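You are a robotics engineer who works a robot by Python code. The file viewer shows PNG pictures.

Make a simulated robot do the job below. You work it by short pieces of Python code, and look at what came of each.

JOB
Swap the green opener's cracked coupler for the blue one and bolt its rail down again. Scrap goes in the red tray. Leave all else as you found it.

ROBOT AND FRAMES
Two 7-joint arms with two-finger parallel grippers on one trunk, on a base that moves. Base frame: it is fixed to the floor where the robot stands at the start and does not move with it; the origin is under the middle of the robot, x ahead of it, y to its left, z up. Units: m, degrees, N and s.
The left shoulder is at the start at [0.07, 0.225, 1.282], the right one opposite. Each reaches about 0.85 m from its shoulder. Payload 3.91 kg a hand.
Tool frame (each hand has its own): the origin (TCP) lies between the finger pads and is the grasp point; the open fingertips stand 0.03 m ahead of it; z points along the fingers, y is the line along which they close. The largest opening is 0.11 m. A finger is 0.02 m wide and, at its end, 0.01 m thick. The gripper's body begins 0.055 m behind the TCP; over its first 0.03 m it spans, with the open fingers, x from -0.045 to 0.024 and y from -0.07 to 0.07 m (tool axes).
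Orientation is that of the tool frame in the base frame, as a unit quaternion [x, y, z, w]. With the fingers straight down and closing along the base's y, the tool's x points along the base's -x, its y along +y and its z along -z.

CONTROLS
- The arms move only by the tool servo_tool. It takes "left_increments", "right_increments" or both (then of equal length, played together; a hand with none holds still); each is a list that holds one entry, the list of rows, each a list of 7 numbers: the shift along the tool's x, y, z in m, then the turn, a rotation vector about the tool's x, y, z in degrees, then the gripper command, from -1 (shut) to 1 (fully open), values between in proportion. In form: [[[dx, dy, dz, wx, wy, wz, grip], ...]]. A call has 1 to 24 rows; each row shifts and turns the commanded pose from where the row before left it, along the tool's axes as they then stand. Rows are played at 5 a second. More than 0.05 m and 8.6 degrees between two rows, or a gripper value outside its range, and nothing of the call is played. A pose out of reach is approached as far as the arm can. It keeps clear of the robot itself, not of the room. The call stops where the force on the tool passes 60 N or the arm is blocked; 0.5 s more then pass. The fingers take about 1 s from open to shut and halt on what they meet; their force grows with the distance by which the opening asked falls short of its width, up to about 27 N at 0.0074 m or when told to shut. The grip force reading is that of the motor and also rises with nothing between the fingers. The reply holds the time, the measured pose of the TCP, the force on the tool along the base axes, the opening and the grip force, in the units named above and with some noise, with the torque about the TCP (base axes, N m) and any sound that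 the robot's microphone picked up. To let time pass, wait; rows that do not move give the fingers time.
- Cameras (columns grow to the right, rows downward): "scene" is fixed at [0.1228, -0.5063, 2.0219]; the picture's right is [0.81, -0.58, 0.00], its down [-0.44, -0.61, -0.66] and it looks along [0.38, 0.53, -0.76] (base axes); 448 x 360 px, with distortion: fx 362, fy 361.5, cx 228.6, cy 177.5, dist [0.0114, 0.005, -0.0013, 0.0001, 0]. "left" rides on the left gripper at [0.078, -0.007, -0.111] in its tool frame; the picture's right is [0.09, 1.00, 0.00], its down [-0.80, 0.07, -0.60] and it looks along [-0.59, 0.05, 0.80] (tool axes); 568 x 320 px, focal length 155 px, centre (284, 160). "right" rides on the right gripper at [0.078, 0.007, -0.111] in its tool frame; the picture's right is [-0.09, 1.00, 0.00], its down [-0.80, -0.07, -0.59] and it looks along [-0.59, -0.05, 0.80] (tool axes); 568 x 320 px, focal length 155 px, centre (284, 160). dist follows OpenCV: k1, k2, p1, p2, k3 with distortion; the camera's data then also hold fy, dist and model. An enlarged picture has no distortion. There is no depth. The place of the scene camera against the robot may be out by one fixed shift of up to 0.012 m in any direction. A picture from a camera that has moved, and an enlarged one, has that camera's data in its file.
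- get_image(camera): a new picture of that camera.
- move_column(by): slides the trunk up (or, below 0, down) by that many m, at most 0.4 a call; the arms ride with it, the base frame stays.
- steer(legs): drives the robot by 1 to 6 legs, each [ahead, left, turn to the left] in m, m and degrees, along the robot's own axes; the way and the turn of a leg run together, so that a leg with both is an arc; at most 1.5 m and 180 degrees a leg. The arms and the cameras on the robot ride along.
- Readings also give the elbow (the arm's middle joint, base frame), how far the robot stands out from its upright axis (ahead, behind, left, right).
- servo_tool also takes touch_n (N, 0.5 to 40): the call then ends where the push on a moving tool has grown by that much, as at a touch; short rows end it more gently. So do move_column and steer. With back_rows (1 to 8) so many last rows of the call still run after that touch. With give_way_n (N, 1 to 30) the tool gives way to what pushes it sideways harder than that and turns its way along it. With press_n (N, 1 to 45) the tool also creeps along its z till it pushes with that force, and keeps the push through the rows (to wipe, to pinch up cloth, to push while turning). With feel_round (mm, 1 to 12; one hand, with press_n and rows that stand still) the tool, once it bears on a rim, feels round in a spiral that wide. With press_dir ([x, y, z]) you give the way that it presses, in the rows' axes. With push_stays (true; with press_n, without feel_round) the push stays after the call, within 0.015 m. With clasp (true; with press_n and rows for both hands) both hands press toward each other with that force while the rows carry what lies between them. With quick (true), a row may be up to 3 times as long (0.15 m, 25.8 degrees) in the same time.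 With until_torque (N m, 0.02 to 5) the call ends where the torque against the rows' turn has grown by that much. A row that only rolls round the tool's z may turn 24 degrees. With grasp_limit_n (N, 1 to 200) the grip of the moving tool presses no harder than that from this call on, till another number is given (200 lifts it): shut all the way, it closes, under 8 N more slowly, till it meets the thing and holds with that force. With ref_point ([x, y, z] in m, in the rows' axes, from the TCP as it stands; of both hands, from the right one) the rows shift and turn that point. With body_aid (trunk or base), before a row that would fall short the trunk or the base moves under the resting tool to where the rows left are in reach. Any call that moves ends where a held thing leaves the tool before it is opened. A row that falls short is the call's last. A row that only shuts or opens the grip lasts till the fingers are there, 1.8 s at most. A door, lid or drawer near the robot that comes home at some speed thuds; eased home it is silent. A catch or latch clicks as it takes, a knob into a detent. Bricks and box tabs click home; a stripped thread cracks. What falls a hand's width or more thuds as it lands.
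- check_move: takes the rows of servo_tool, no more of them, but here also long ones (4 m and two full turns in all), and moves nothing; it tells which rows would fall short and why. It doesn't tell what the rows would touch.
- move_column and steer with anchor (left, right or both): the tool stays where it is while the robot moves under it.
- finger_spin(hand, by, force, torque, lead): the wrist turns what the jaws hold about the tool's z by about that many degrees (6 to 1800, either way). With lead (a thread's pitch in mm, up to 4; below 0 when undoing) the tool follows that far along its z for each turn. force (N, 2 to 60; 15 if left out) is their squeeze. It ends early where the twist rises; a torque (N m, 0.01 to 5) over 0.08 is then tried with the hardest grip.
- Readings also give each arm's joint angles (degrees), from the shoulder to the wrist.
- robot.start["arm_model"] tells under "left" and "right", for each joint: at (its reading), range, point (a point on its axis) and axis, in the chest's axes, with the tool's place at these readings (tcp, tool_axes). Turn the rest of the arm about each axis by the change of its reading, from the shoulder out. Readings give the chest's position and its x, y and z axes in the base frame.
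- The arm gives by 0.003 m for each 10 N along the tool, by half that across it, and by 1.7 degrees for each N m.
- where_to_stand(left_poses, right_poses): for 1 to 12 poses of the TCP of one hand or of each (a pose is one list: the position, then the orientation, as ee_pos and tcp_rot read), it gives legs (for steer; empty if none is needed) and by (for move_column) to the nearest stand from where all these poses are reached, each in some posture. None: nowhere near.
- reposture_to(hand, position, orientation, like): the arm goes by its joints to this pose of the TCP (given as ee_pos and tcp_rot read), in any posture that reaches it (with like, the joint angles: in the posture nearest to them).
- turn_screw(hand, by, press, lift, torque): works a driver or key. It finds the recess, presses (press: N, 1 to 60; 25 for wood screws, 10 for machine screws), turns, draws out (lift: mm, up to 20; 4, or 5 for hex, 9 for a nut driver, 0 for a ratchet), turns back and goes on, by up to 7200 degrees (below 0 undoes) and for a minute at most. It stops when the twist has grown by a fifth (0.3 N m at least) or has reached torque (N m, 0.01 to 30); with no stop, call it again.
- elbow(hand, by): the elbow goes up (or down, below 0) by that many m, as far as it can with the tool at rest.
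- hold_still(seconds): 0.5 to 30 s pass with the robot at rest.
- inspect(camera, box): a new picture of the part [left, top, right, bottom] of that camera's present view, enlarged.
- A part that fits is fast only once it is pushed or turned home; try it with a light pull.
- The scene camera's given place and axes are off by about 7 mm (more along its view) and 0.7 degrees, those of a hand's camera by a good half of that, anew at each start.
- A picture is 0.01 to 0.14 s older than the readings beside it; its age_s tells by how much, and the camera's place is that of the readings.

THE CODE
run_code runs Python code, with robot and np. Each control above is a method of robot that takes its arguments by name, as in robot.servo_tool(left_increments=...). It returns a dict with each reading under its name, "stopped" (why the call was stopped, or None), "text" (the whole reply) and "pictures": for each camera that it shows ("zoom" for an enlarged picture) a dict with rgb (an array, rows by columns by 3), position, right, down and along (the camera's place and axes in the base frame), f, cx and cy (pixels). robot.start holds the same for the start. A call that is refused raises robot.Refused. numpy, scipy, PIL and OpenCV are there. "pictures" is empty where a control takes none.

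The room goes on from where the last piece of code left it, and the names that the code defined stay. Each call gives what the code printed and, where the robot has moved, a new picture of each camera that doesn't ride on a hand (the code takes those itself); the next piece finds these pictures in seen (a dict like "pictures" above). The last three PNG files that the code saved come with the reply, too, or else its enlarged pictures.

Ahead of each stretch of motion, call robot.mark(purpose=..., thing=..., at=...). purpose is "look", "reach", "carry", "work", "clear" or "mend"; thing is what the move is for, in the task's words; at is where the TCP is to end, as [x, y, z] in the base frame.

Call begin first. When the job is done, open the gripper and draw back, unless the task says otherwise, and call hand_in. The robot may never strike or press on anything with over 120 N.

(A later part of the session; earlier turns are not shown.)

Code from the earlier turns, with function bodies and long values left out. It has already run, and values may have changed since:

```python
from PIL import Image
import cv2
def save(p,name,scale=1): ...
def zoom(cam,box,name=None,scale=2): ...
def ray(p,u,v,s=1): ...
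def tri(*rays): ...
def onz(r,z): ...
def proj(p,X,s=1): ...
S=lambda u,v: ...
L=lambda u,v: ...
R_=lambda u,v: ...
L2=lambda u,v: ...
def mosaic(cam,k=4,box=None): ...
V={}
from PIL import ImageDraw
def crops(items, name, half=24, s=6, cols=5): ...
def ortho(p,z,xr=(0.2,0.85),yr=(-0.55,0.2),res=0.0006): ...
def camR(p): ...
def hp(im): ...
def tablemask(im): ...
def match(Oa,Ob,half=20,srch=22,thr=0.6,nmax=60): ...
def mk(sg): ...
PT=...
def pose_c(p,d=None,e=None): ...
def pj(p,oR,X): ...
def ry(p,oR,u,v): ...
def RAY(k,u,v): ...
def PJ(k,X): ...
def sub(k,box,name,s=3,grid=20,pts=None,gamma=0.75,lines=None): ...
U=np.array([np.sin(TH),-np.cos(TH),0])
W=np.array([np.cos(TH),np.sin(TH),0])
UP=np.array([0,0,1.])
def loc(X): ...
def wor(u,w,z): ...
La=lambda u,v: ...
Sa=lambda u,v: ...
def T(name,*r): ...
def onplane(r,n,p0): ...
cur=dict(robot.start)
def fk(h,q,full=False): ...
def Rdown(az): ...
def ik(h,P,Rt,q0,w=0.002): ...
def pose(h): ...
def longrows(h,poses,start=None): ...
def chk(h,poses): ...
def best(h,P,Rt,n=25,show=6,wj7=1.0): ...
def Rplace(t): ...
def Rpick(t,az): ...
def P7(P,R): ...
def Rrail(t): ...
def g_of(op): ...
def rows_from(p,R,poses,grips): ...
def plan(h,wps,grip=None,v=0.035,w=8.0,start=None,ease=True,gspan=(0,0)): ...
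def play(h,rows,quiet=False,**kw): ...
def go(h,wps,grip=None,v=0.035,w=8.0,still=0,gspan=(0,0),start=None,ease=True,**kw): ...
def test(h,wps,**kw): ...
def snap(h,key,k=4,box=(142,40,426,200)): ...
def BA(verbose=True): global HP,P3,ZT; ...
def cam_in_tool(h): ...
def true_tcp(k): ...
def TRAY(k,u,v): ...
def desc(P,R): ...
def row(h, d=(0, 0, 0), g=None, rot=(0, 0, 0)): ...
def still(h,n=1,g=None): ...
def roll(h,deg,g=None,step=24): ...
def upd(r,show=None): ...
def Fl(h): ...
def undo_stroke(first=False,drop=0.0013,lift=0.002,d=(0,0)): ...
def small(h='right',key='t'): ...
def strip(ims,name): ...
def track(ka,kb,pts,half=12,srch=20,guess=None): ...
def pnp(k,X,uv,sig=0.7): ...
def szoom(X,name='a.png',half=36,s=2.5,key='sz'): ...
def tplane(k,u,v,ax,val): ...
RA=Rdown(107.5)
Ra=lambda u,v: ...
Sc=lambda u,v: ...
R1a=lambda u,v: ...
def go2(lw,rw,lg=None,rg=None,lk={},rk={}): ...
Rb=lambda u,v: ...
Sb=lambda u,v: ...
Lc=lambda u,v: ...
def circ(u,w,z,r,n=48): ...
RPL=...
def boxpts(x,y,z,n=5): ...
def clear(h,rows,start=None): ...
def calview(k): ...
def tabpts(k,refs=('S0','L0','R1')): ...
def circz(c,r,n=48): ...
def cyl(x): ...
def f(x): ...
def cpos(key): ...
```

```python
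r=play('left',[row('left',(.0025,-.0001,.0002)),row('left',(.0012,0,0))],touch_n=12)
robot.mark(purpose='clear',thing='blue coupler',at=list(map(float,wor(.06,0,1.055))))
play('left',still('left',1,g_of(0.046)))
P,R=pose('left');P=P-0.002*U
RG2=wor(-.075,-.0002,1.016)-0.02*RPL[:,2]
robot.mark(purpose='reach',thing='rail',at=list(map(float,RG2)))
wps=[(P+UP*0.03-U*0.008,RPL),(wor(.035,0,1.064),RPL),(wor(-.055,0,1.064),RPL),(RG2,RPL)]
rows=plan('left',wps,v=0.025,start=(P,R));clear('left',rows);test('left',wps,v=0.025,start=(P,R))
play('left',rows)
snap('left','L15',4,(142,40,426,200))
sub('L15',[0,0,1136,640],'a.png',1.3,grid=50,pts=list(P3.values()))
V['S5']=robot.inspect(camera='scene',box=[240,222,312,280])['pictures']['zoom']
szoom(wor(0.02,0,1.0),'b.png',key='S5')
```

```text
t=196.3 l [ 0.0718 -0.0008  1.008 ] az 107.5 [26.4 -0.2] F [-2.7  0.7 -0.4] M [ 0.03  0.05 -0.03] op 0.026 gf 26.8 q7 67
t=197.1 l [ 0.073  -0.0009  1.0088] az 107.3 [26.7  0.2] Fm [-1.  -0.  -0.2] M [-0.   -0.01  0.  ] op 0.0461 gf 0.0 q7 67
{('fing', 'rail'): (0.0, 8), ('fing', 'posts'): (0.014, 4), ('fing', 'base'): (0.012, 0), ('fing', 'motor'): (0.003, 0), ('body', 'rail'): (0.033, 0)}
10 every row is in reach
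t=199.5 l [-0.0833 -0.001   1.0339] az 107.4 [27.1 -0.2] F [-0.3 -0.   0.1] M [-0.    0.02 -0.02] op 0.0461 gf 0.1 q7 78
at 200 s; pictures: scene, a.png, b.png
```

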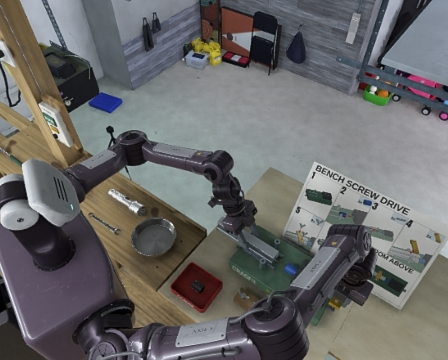

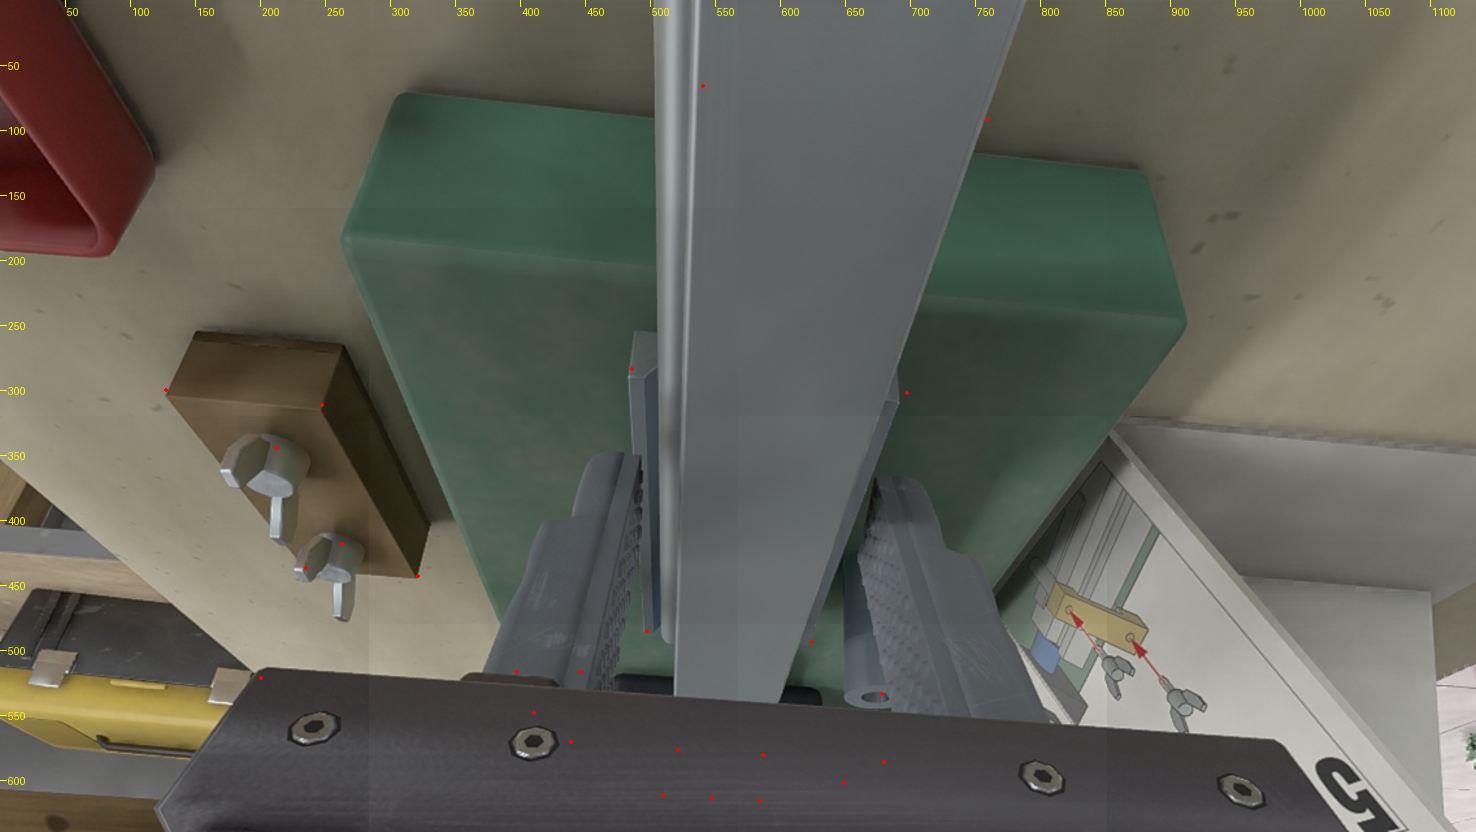

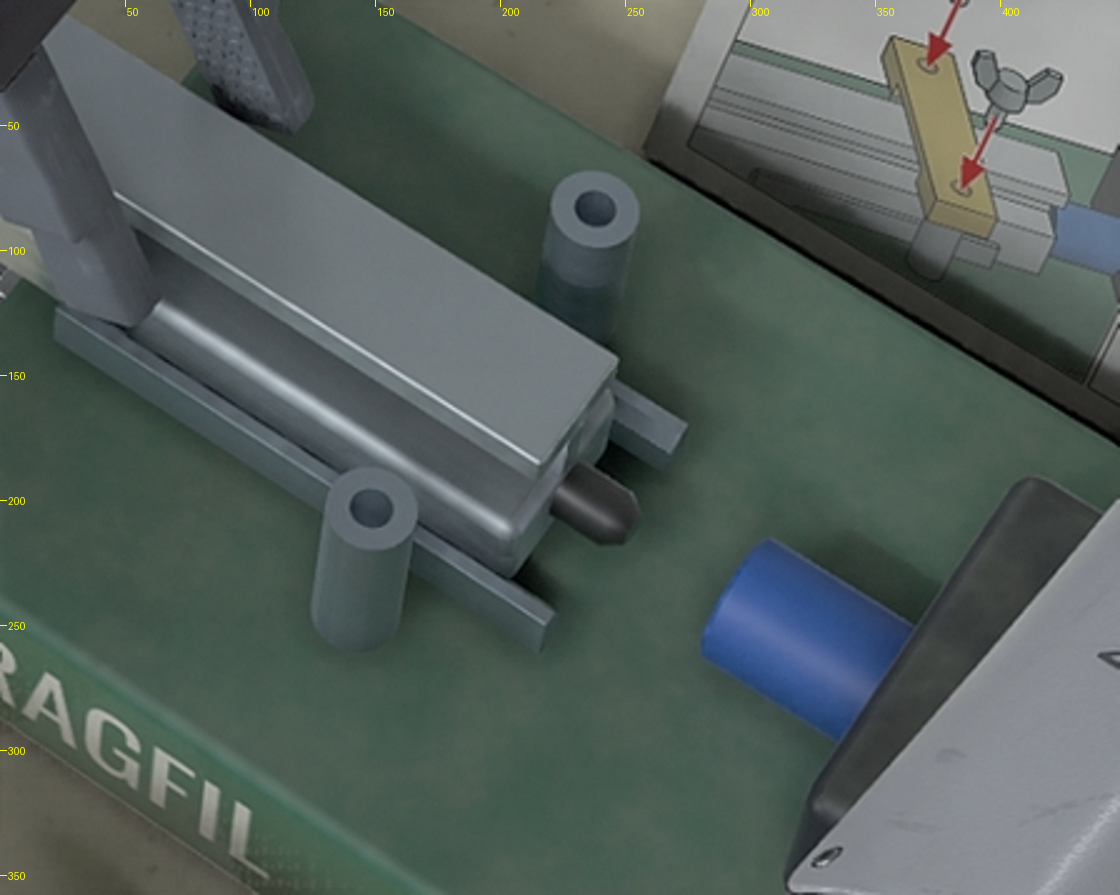

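```python
pnp('L15',[P3[n] for n in ('blkA','blkD','blkC','guideN-','gF-o','postF')],np.array([(166,394.5),(321,409),(417,577.5),(628.5,376),(899.5,401),(875.5,697.5)])/1.3)
ed=[loc(onz(RAY('L15',q[0]/1.3,q[1]/1.3),1.0182)) for q in [(692,10),(675,690),(1018,10),(781,695)]];print(np.array(ed))
Pt,Rt=true_tcp('L15');g=loc(Pt+0.02*Rt[:,2]);dw=np.mean(ed,0)[1]-g[1];print(g,dw)
r=play('left',[row('left',(0,dw,0),g=g_of(0.036))]+still('left',1,-1))
robot.mark(purpose='work',thing='rail',at=list(map(float,RG2+0.038*U)))
r=play('left',[row('left',(.005,0.00005,0))]*6+[row('left',(.003,0,0))]*2+[row('left',(.002,0,0))]*4+still('left',2),touch_n=14)
szoom(wor(0.02,0,1.0),'b.png',key='S6')
snap('right','R18',4,(20,10,304,170))
strip([sub(k,[300,260,680,500],None,2,grid=50) for k in('R13','R18')],'a.png')
```

```text
L15 res 0.8 true loc [-0.086  -0.0002  1.033 ] az 107.69 z(uw) [27.02 -0.3 ] | read loc [-0.0833 -0.001   1.0339] az 107.36 z(uw) [27.11 -0.23]
[[-0.1683 -0.0154  1.0182]
 [ 0.0027 -0.015   1.0182]
 [-0.1714  0.0142  1.0182]
 [ 0.0003  0.0148  1.0182]]
[-0.0769 -0.0003  1.0152] -3.332815228988974e-05
t=200.9 l [-0.0832 -0.001   1.0341] az 107.5 [26.8 -0.4] Fm [-0.5 -0.   0.3] M [-0.02  0.02 -0.02] op 0.0299 gf 26.6 q7 78
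t=203.8 l [-0.0436  0.0007  1.0332] az 107.6 [26.7 -0.2] Fm [-10.   -2.6   0.4] M [ 0.02 -0.08  0.04] op 0.0299 gf 27.4 q7 77
at 204 s; pictures: scene, b.png, a.png
```

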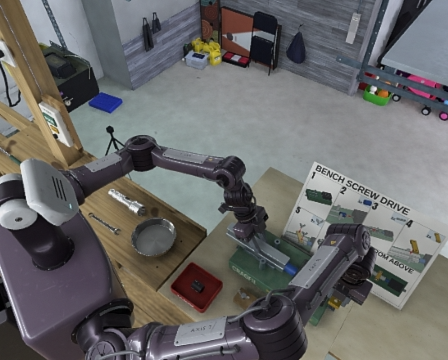

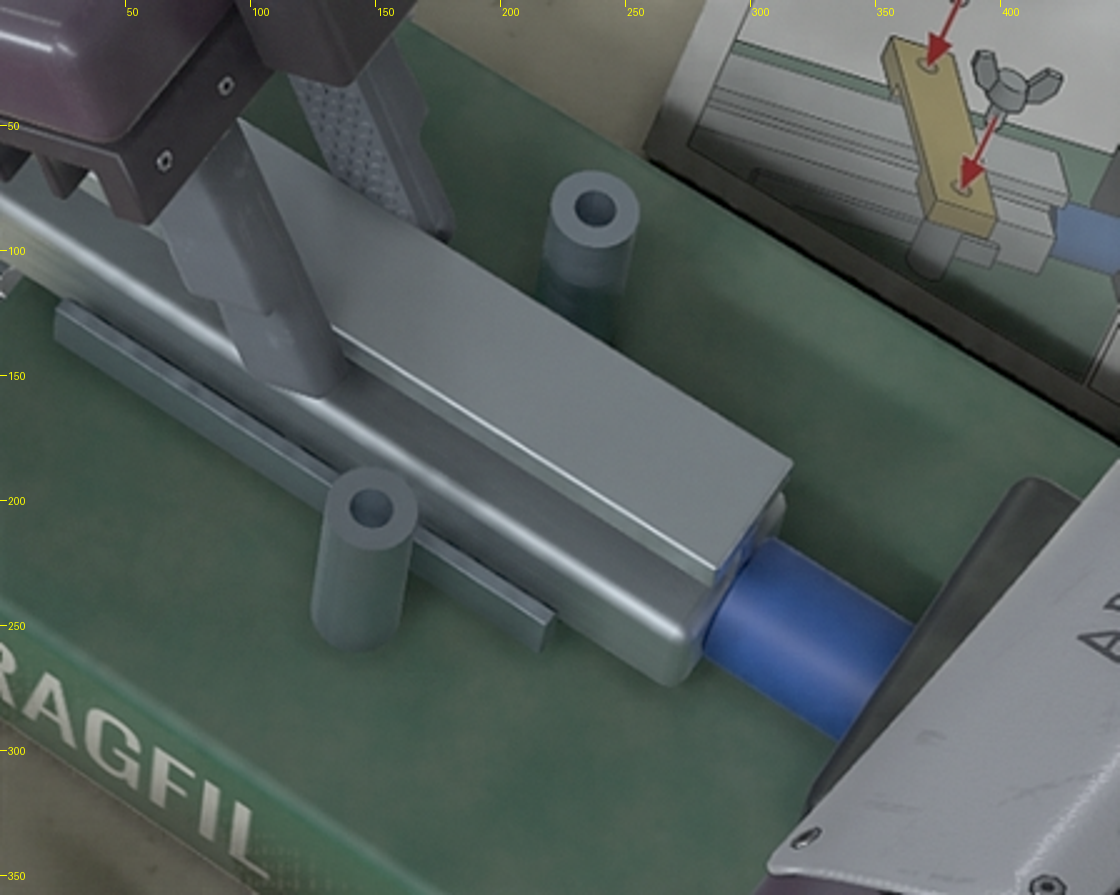

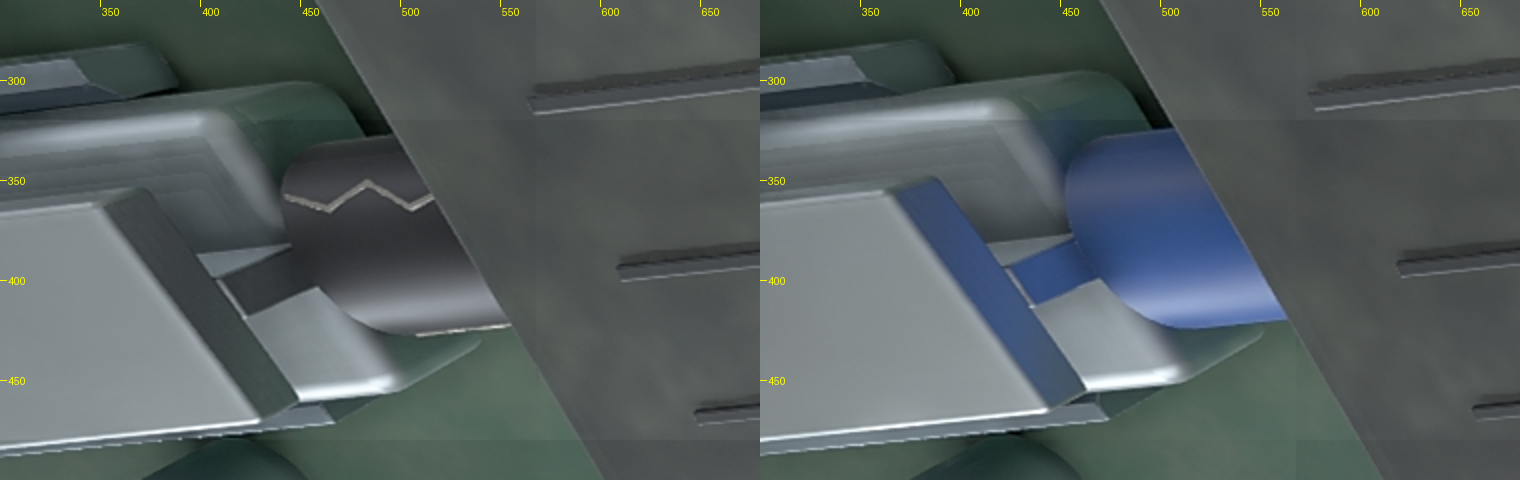

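```python
def railpos(key):
    szoom(wor(0.02,0,1.0),None,key=key)
    q=np.array([(706,568),(782,460)])/2.5
    t=track('S2',key,q-(1.5,0),half=5,srch=9)+(1.5,0,0)
    for a,b in zip(q,t): print('rail corner moved',(1000*(loc(onz(RAY(key,*b[:2]),1.0185))-loc(onz(RAY('S2',*a),1.0185)))).round(1),b[2].round(2))
railpos('S6')
r=play('left',[row('left',(-.0026,-.0001,0))]*2+still('left',2))
railpos('S7');sub('S7',[150,100,448,330],'a.png',3)
snap('left','L16',4,(142,0,426,200));sub('L16',[0,0,1136,800],'b.png',1.2,grid=50,pts=list(P3.values()))
```

```text
rail corner moved [1.9 0.8 0. ] 0.98
rail corner moved [2.1 0.8 0. ] 0.98
t=204.7 l [-0.0436  0.0006  1.0332] az 107.6 [26.7 -0.2] Fm [-2.4 -1.6  0. ] M [-0.    0.02  0.1 ] op 0.0299 gf 26.6 q7 77
rail corner moved [1.9 0.8 0. ] 0.99
rail corner moved [2.  0.8 0. ] 0.99
at 205 s; pictures: scene, a.png, b.png
```

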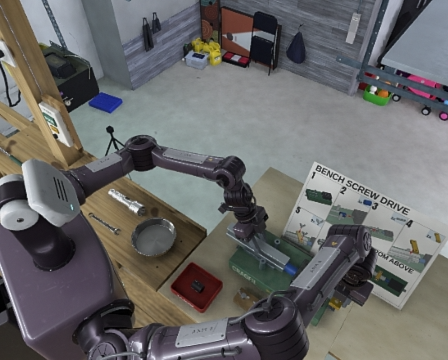

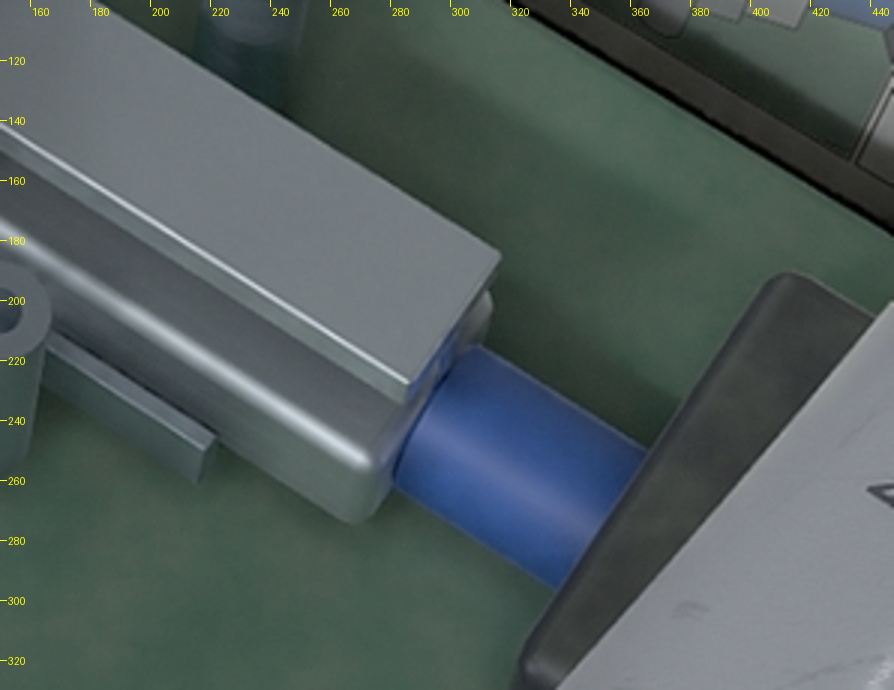

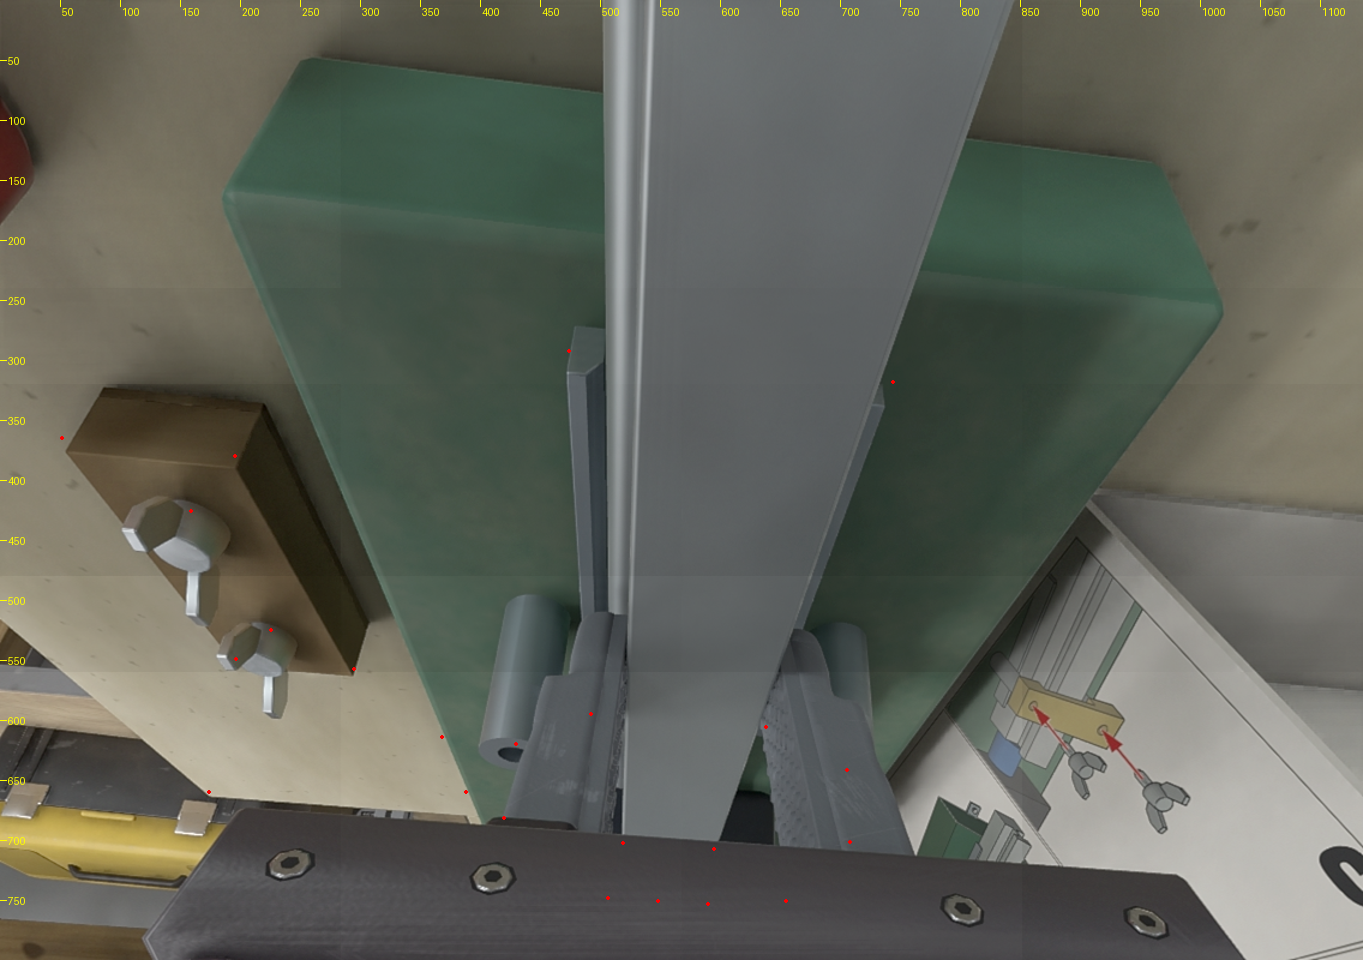

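```python
r=play('left',[row('left',(-.002,-.0004,0))])
LPARK=wor(-.25,0,1.14)
robot.mark(purpose='clear',thing='rail',at=list(map(float,LPARK)))
play('left',still('left',1,g_of(0.046)))
railpos('S7')
P,R=pose('left');Pr,Rr=pose('right')
pn=[(594,69),(799,45),(809.5,658.5),(691,666)]
robot.mark(purpose='carry',thing='yellow strap, back onto the posts',at=list(map(float,wor(0,-.0301,1.0434))))
go2([(P+UP*0.035-U*0.018,R),(LPARK,R)],[(wor(.02,-.0301,1.073),Rdown(17.5)),(wor(0,-.0301,1.058),Rdown(17.5))],lk=dict(v=0.038),rk=dict(v=0.027))
snap('right','R19',4,(100,0,468,200))
sub('R19',[0,0,1472,800],'a.png',1,grid=50,pts=list(P3.values()))
```

```text
t=205.4 l [-0.0456  0.0001  1.0335] az 107.5 [26.8 -0.3] F [ 1.6 -0.1 -0.1] M [-0.08  0.16 -0.02] op 0.0299 gf 26.8 q7 77
t=206.1 l [-0.0451  0.0004  1.0342] az 107.3 [27.  -0.1] Fm [ 0.4  0.1 -0. ] M [-0.03 -0.01  0.  ] op 0.046 gf 0.1 q7 77
rail corner moved [0.7 0.1 0. ] 0.95
rail corner moved [0.7 0.  0. ] 0.99
11 every row is in reach
t=209.4 l [-0.2516 -0.0001  1.1383] az 107.3 [27.1 -0.1] F [-0.3 -0.2 -0.5] M [-0.03  0.01  0.  ] op 0.046 gf 0.0 q7 81
t=209.4 r [ 0.0008 -0.0286  1.0576] az 17.6 [0.  0.1] F [ 1.   0.7 -2.7] M [-0.09 -0.02 -0.02] op 0.0296 gf 26.6 q7 -45
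at 209 s; pictures: scene, a.png
```

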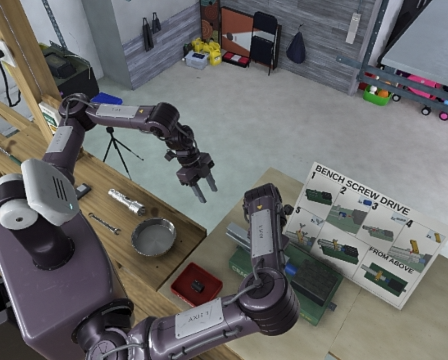

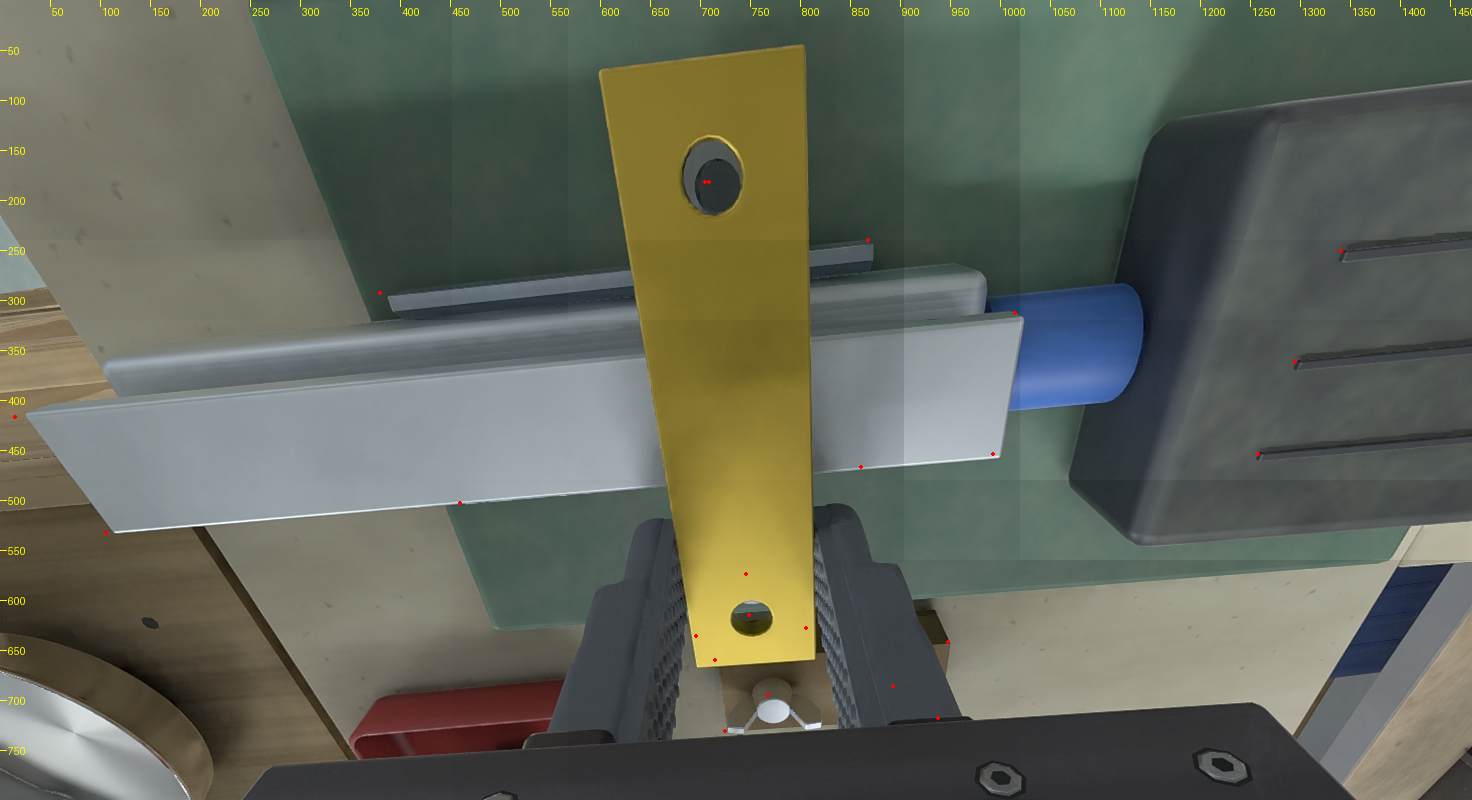

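```python
pk={'gF+o':(873,245),'gF-o':(387.5,297.5),'postF':(718,186),'ribF':(1344,255.5),'ribM':(1298,365.5),'ribN':(1260.5,456.5),'blkC':(949.5,643)}
crops([('R19',*v) for v in pk.values()]+[('R19',712.5,175.5),('R19',751.5,618)],'a.png',half=44,s=3,cols=5)
pnp('R19',[P3[n] for n in pk],list(pk.values()))
Pt,Rt=true_tcp('R19')
for zz in (0.0188,):
    hs=[tplane('R19',*q,2,zz) for q in [(712.5,175.5),(751.5,618),(599,69.5),(805,45),(814.5,659),(696.5,667)]]
    print(np.array([loc(Pt+Rt@h) for h in hs]))
print(loc(P3['postF']),loc(P3['postN']))
```

```text
R19 res 2.3 true loc [-0.0004 -0.0288  1.0576] az 17.57 z(uw) [0.2  0.26] | read loc [ 0.0008 -0.0286  1.0576] az 17.61 z(uw) [0.02 0.11]
[[-0.0003  0.0433  1.0391]
 [-0.0006 -0.0412  1.0387]
 [-0.0153  0.0571  1.0391]
 [ 0.0145  0.0569  1.0392]
 [ 0.0141 -0.055   1.0387]
 [-0.0155 -0.0549  1.0386]]
[-0.0002  0.0417  1.0168] [-0.     -0.0422  1.0171]
at 209 s; pictures: a.png
```

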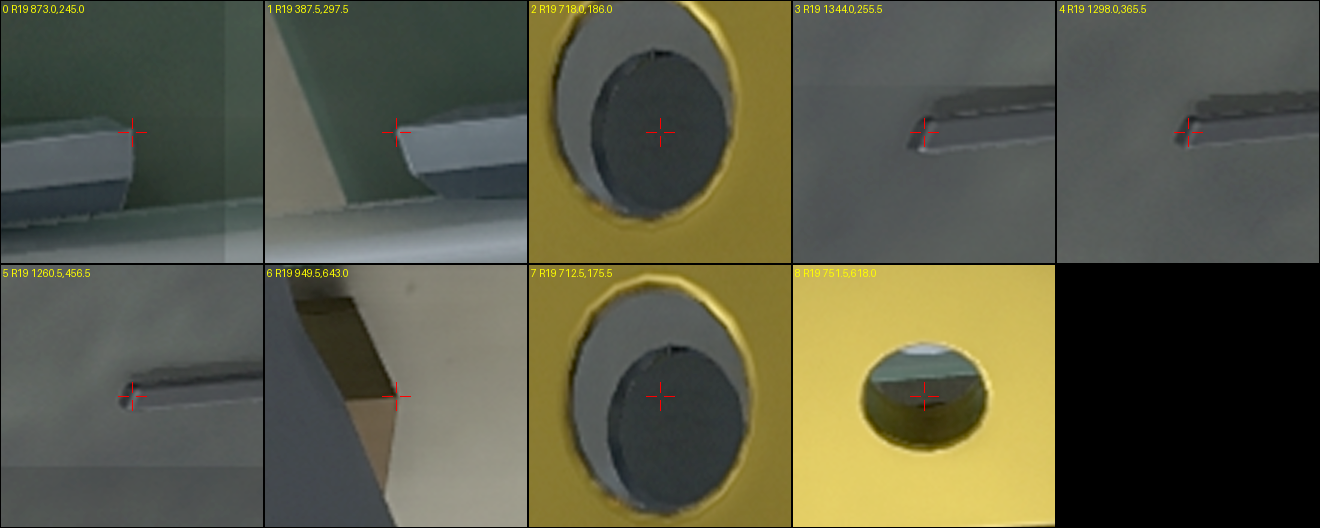

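```python
r=play('right',[row('right',(.0004,-.0012,-.004),rot=(-.22,0.1,0.15))]+[row('right',(0,0,-.003))]*3+[row('right',(0,0,-.0015))]*2+still('right',2),touch_n=8)
snap('right','R20',4,(100,0,468,200))
sub('R20',[0,0,1472,800],'a.png',1,grid=50)
t=track('R10','R20',[[o for o in PT[n] if o[0]=='R10'][0][1:] for n in ('gF+o','gF-o','ribF','ribM','ribN')],half=12,srch=20);print(t[:,2])
pnp('R20',[P3[n] for n in ('gF+o','gF-o','ribF','ribM','ribN')],t)
print('R10',desc(*true_tcp('R10')))
t2=track('R19','R20',[(599,69.5),(805,45),(814.5,659),(696.5,667)],half=8,srch=8)
print(np.array([loc(onz(RAY('R20',*q[:2]),1.0246)) for q in t2]));print(np.array([loc(onz(RAY('R10',*q[:2]),1.0246)) for q in pn]))
```

```text
t=211.1 r [ 0.001  -0.031   1.0421] az 17.5 [0.  0.1] Fm [0.6 0.2 3.7] M [ 0.03  0.02 -0.01] op 0.0296 gf 27.3 q7 -45
[0.9854 0.989  0.898  0.9846 0.9311]
R20 res 0.4 true loc [ 0.0003 -0.0296  1.0432] az 17.47 z(uw) [0.09 0.01] | read loc [ 0.001  -0.031   1.0421] az 17.49 z(uw) [0.02 0.11]
R10 loc [ 0.0017 -0.0303  1.0436] az 17.55 z(uw) [ 0.02 -0.12]
[[-0.0145  0.0562  1.0246]
 [ 0.0153  0.056   1.0246]
 [ 0.0148 -0.0557  1.0246]
 [-0.0149 -0.0555  1.0246]]
[[-0.0139  0.0556  1.0246]
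 [ 0.0158  0.0554  1.0246]
 [ 0.015  -0.0565  1.0246]
 [-0.0148 -0.0563  1.0246]]
at 211 s; pictures: scene, a.png
```

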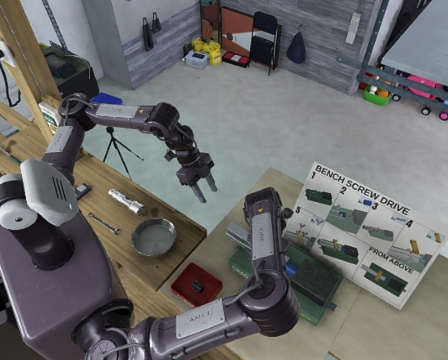

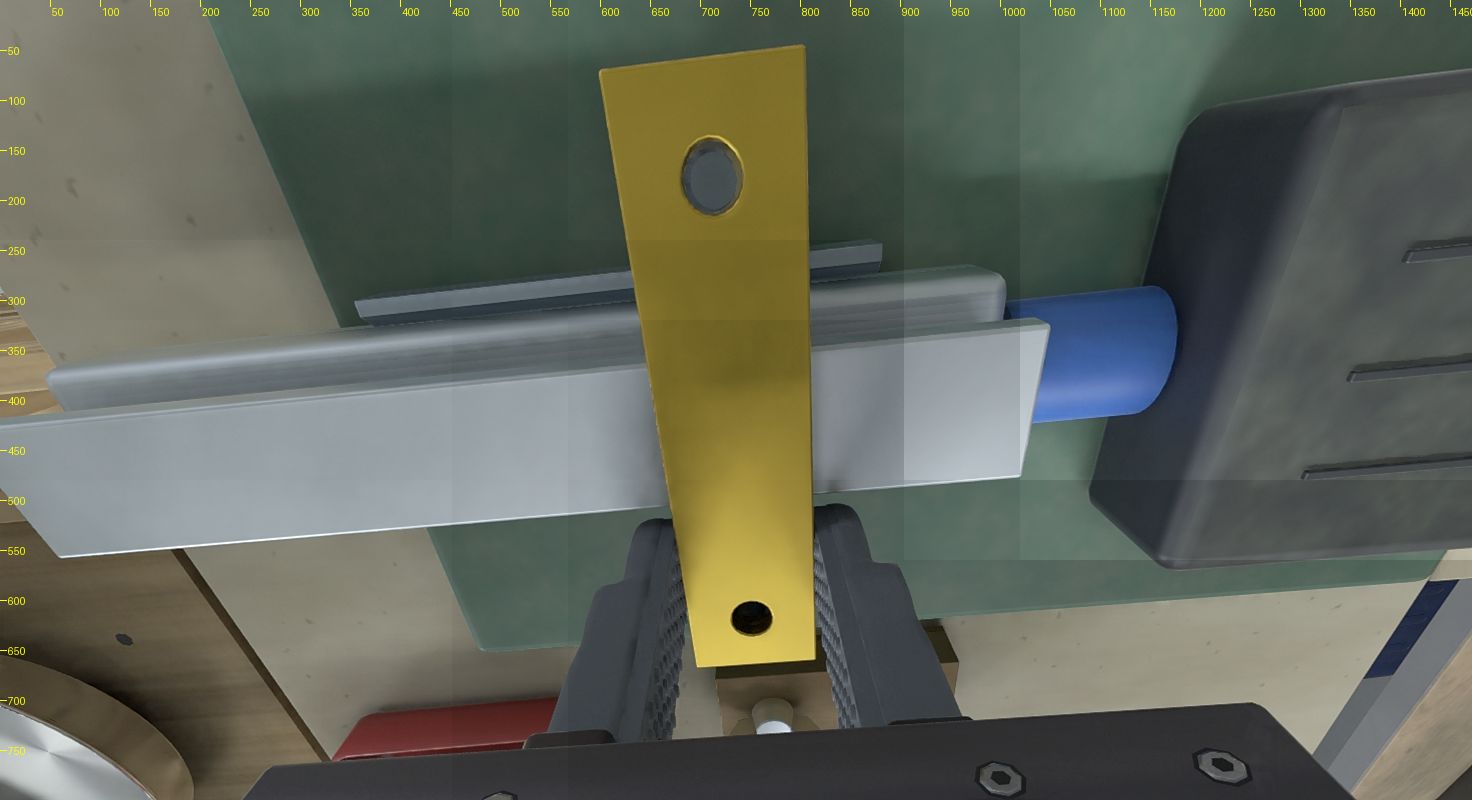

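```python
robot.mark(purpose='clear',thing='yellow strap',at=list(map(float,wor(0,-.03,1.07))))
play('right',still('right',1,g_of(0.046)))
Pt,Rt=true_tcp('R20');Pt=Pt-UP*0.0017
H1,H2=loc(P3['hole1']),loc(P3['hole2'])
robot.mark(purpose='reach',thing='far wing bolt, in the wooden block',at=list(map(float,wor(H1[0],H1[1],.9815))))
wps=[(wor(0.0003,-.0305,1.066),Rdown(20)),(wor(.001,-.08,1.075),Rdown(50)),(wor(H1[0],H1[1]+.006,1.045),Rdown(90)),(wor(H1[0],H1[1],1.012),RA),(wor(H1[0],H1[1],0.985),RA)]
rows=plan('right',wps,v=0.025,w=8.5,start=(Pt,Rt));test('right',wps,v=0.025,w=8.5,start=(Pt,Rt))
play('right',rows)
snap('right','R21',4,(142,40,426,200))
sub('R21',[380,200,800,560],'a.png',3,grid=50,pts=list(P3.values()))
szoom(wor(0.02,0,1.0),'b.png',key='S8')
```

```text
t=212.6 r [ 0.001  -0.0306  1.042 ] az 17.6 [ 0.1 -0.1] Fm [ 0.4 -0.2 -0.2] M [ 0.01 -0.01  0.02] op 0.0455 gf 0.1 q7 -45
15 every row is in reach
t=216.1 r [ 0.0027 -0.1492  0.9849] az 107.4 [ 0.  -0.3] F [-0.6 -0.5 -1. ] M [-0.02  0.02 -0.01] op 0.0455 gf 0.0 q7 -123
at 216 s; pictures: scene, a.png, b.png
```

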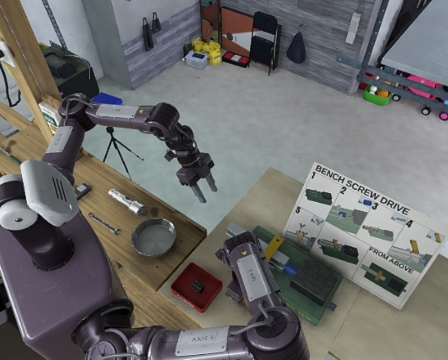

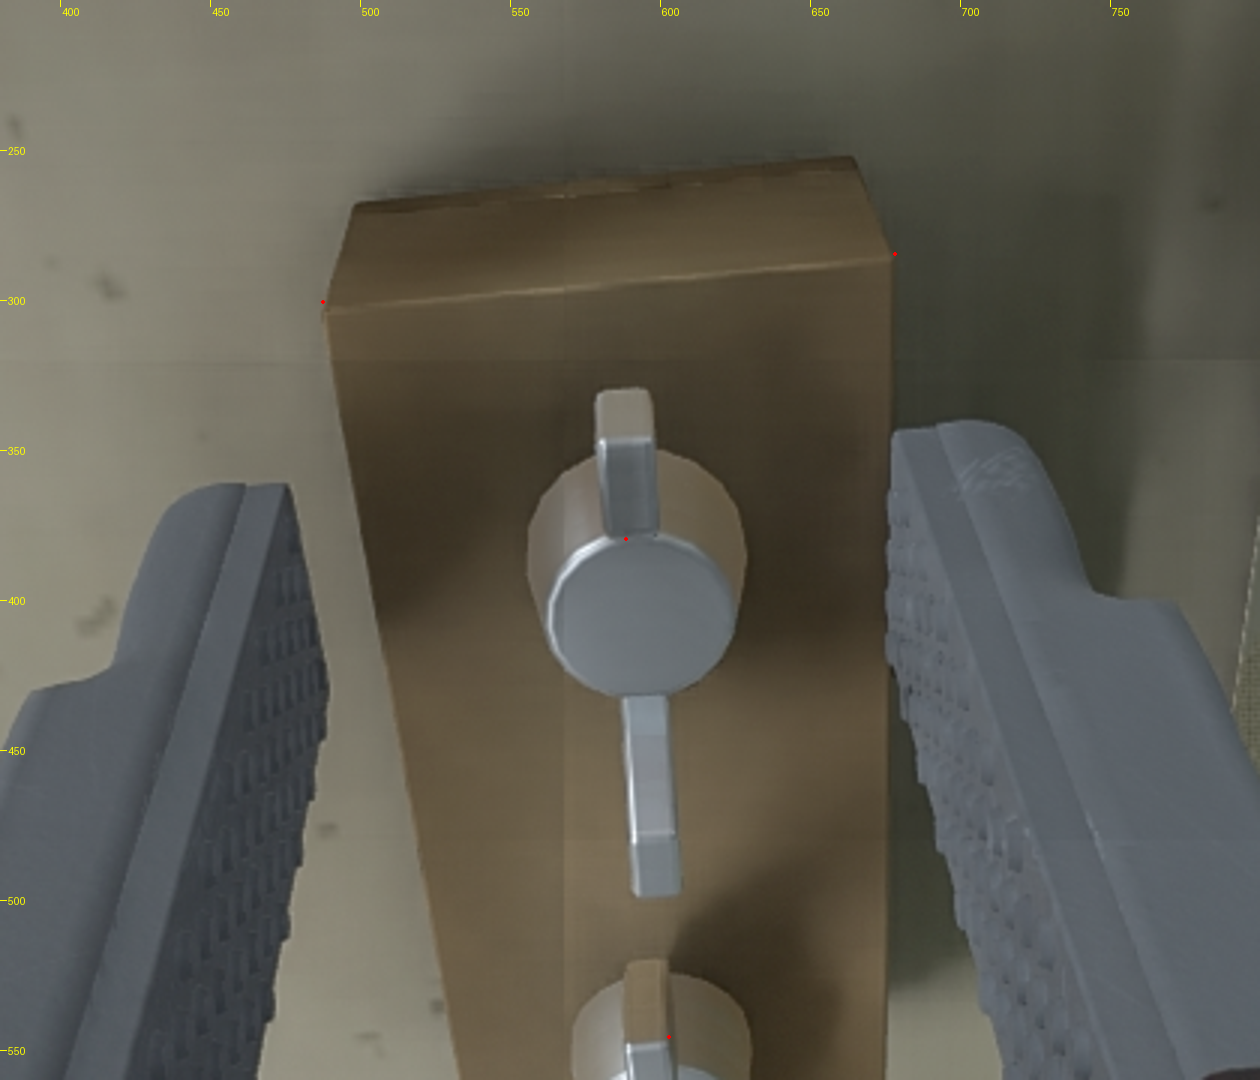

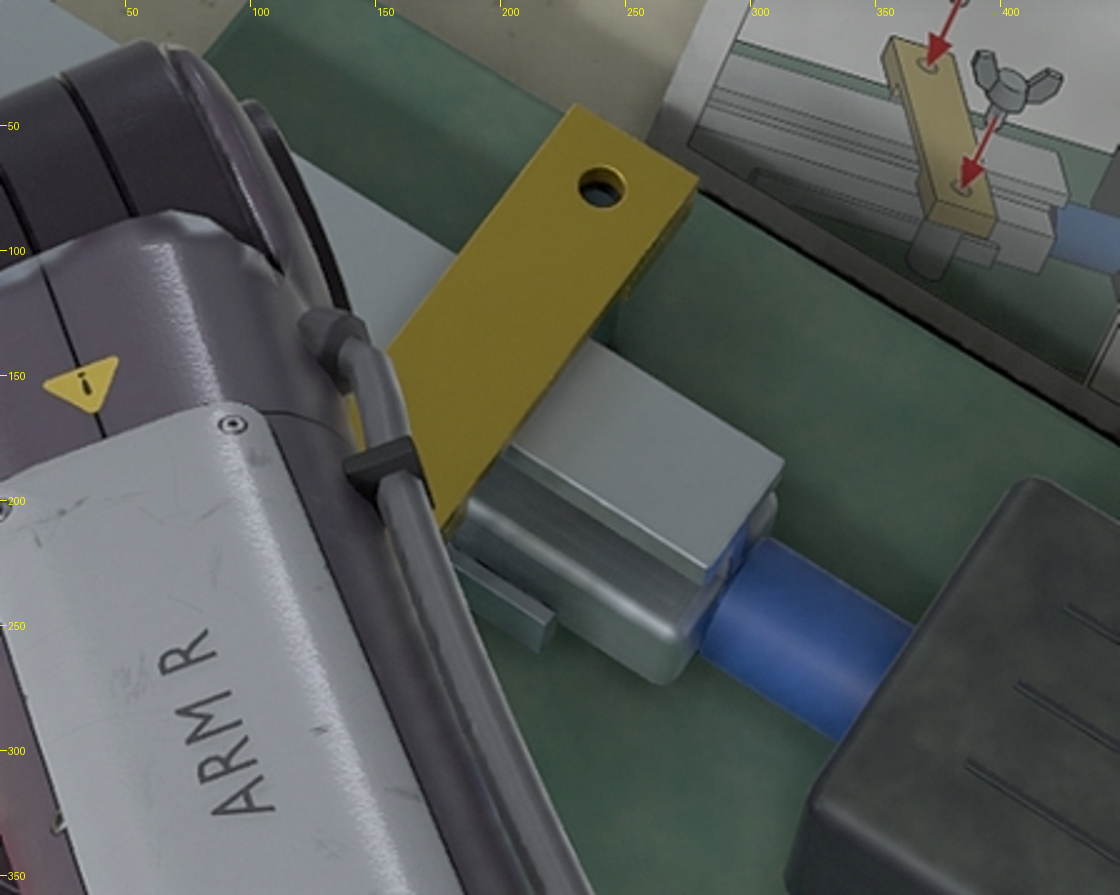

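```python
X,uv=tabpts('R21',('L0','R0','R1'));print(len(X))
pnp('R21',X+[P3['blkA'],P3['blkD']],uv+[(380+325/3,200+313/3),(380+892/3,200+258/3)])
Pt,Rt=true_tcp('R21')
hub=loc(onz(RAY('R21',380+642/3,200+614/3),0.9490+0.0122));print(hub)
d=hub-loc(Pt+0.024*Rt[:,2]);d[2]=0.9816-Pt[2];print(d)
tl=np.degrees(np.arcsin([Rt[:,2]@U,Rt[:,2]@W]))
if np.abs(d).max()<0.006:
    r=play('right',[row('right',d,g=g_of(0.028))]+still('right',1,-1))
sub(small(),[140,0,440,320],'a.png',3)
```

```text
4
R21 res 2.5 true loc [ 0.001  -0.1474  0.9852] az 107.40 z(uw) [ 0.22 -0.37] | read loc [ 0.0027 -0.1492  0.9849] az 107.41 z(uw) [ 0.04 -0.25]
[ 0.0023 -0.1443  0.9612]
[ 0.0012  0.0032 -0.0036]
t=217.4 r [ 0.0042 -0.1446  0.9821] az 107.4 [-0.1 -0.6] F [ 0.1  0.4 -0.7] M [ 0.01  0.01 -0.02] op 0.0163 gf 26.9 q7 -124
  STOP: stopped in row 2 (right hand): the force on the tool passed its limit at 87 N (the readings are from after the stop); the commanded pose is now the measured one {'stops so far': '1, the hardest at 87 N', 'stopped in row 2 (right hand)': 'the force on the tool passed its limit at 87 N (the readings are from after the stop); the commanded pose is now the measured one'}
at 217 s; hardest force stop 87 N; pictures: scene, a.png
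```

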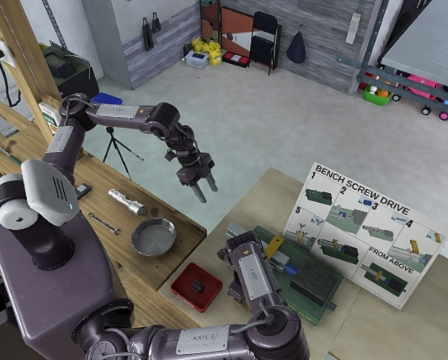

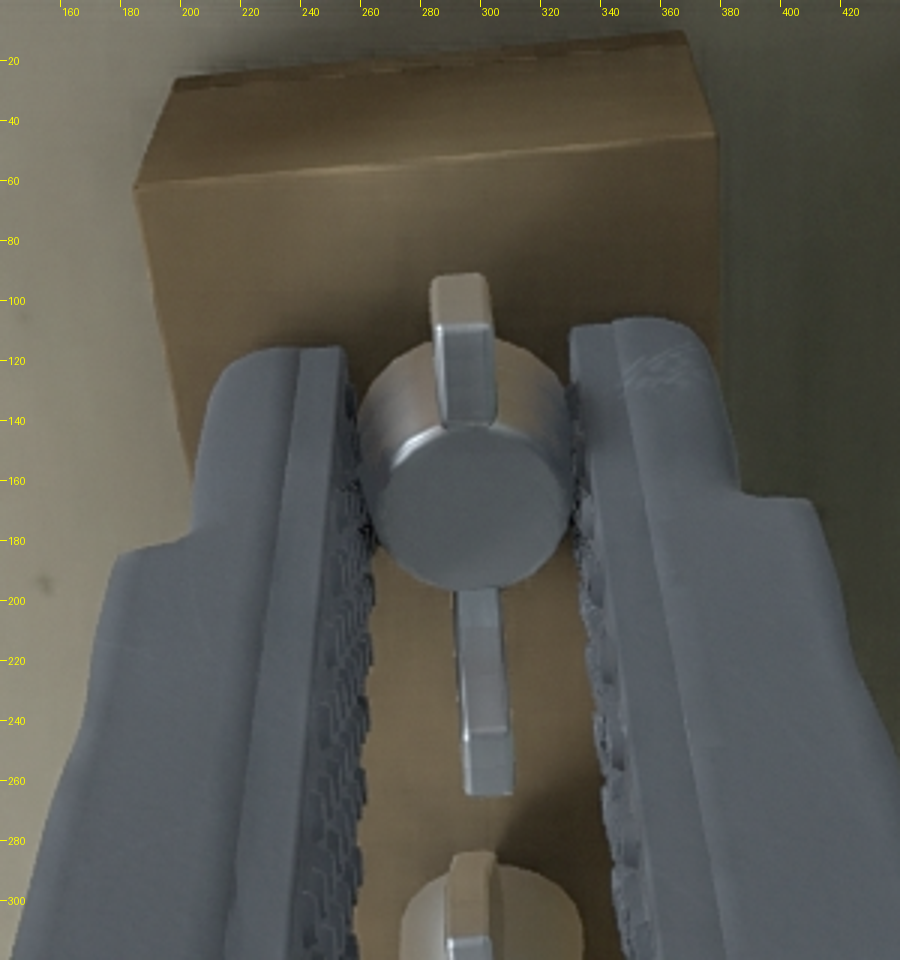

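```python
robot.mark(purpose='carry',thing='far wing bolt, to the strap',at=list(map(float,wor(0,.042,1.062))))
r=play('right',[row('right',(0,-.0007,.004),g=-1)]+[row('right',(0,0,.005),g=-1)]*5,touch_n=10)
V['b1']=robot.inspect(camera='right',box=[240,112,335,168])['pictures']['zoom'];V['b1']['cam']='right'
sub('b1',[150,0,440,320],'a.png',3)
```

```text
t=219.5 r [ 0.0042 -0.1465  1.0119] az 107.4 [-0.1 -0.6] F [ 0.3  0.1 -1.2] M [ 0.02 -0.01  0.03] op 0.0151 gf 27.4 q7 -123
  STOP: None {'stops so far': '1, the hardest at 87 N'}
at 219 s; pictures: scene, a.png
```

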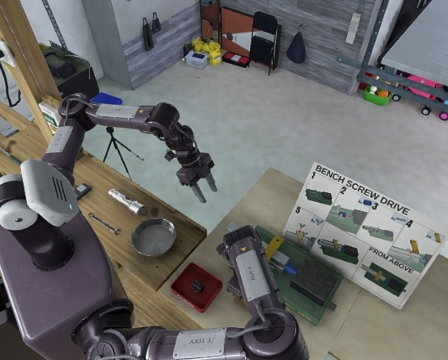

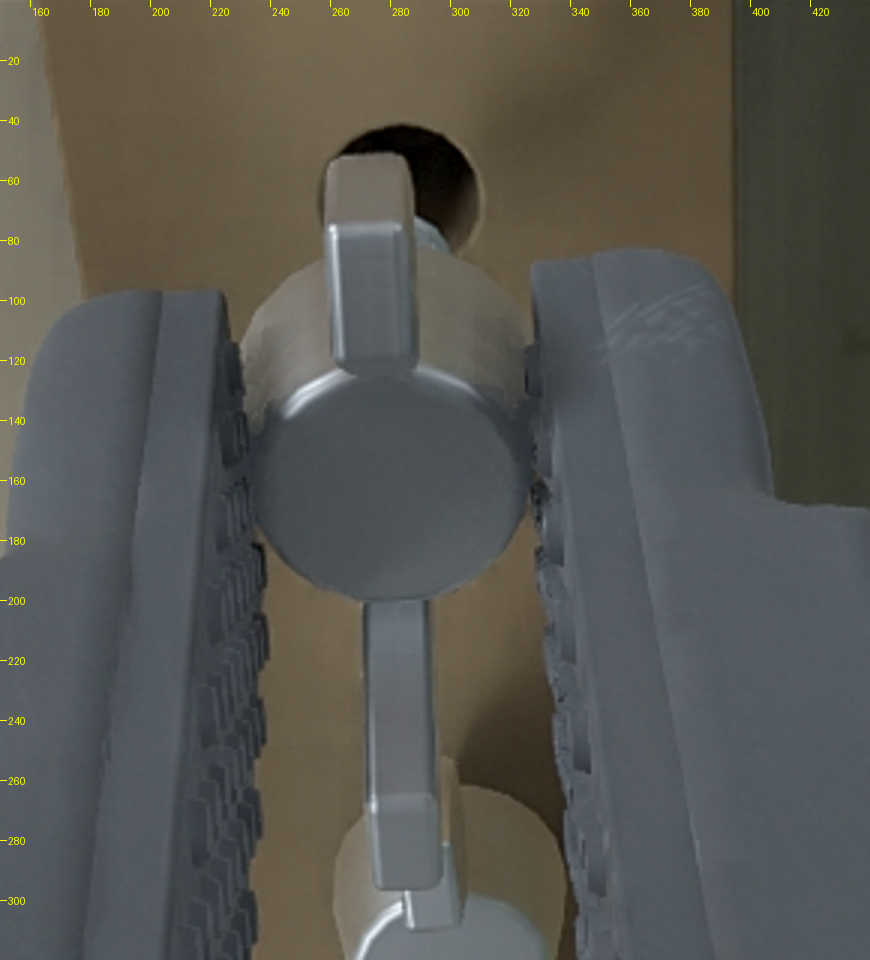

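```python
def canon(k,F=1860,half=(150,290),c=(0.018,-0.105)):
    p=V[k];s=F/p['f'];CX=half[0]-c[0]*F;CY=half[1]-c[1]*F
    M=np.array([[s,0,CX-0.5+s*(0.5-p['cx'])],[0,s,CY-0.5+s*(0.5-p['cy'])]])
    q=dict(p);q.update(rgb=cv2.warpAffine(np.asarray(p['rgb']).astype(np.uint8),M,(2*half[0],2*half[1]),flags=cv2.INTER_CUBIC),f=F,cx=CX,cy=CY)
    im=Image.fromarray((255*(q['rgb']/255.)**.7).astype(np.uint8));d=ImageDraw.Draw(im)
    for y in range(20,2*half[1],40): d.line([0,y,8,y],fill='yellow');d.text((10,y-5),str(y),fill='yellow')
    ax=pj(q,cam_in_tool('right'),np.array([[0,0,z] for z in(0.0195,0.0318,0.047)]))
    for a,b in ax: d.ellipse([a-1.5,b-1.5,a+1.5,b+1.5],fill='red')
    return im
strip([canon(k) for k in('R5','R8','t','b1')],'a.png')
```

```text
at 219 s; pictures: a.png
```

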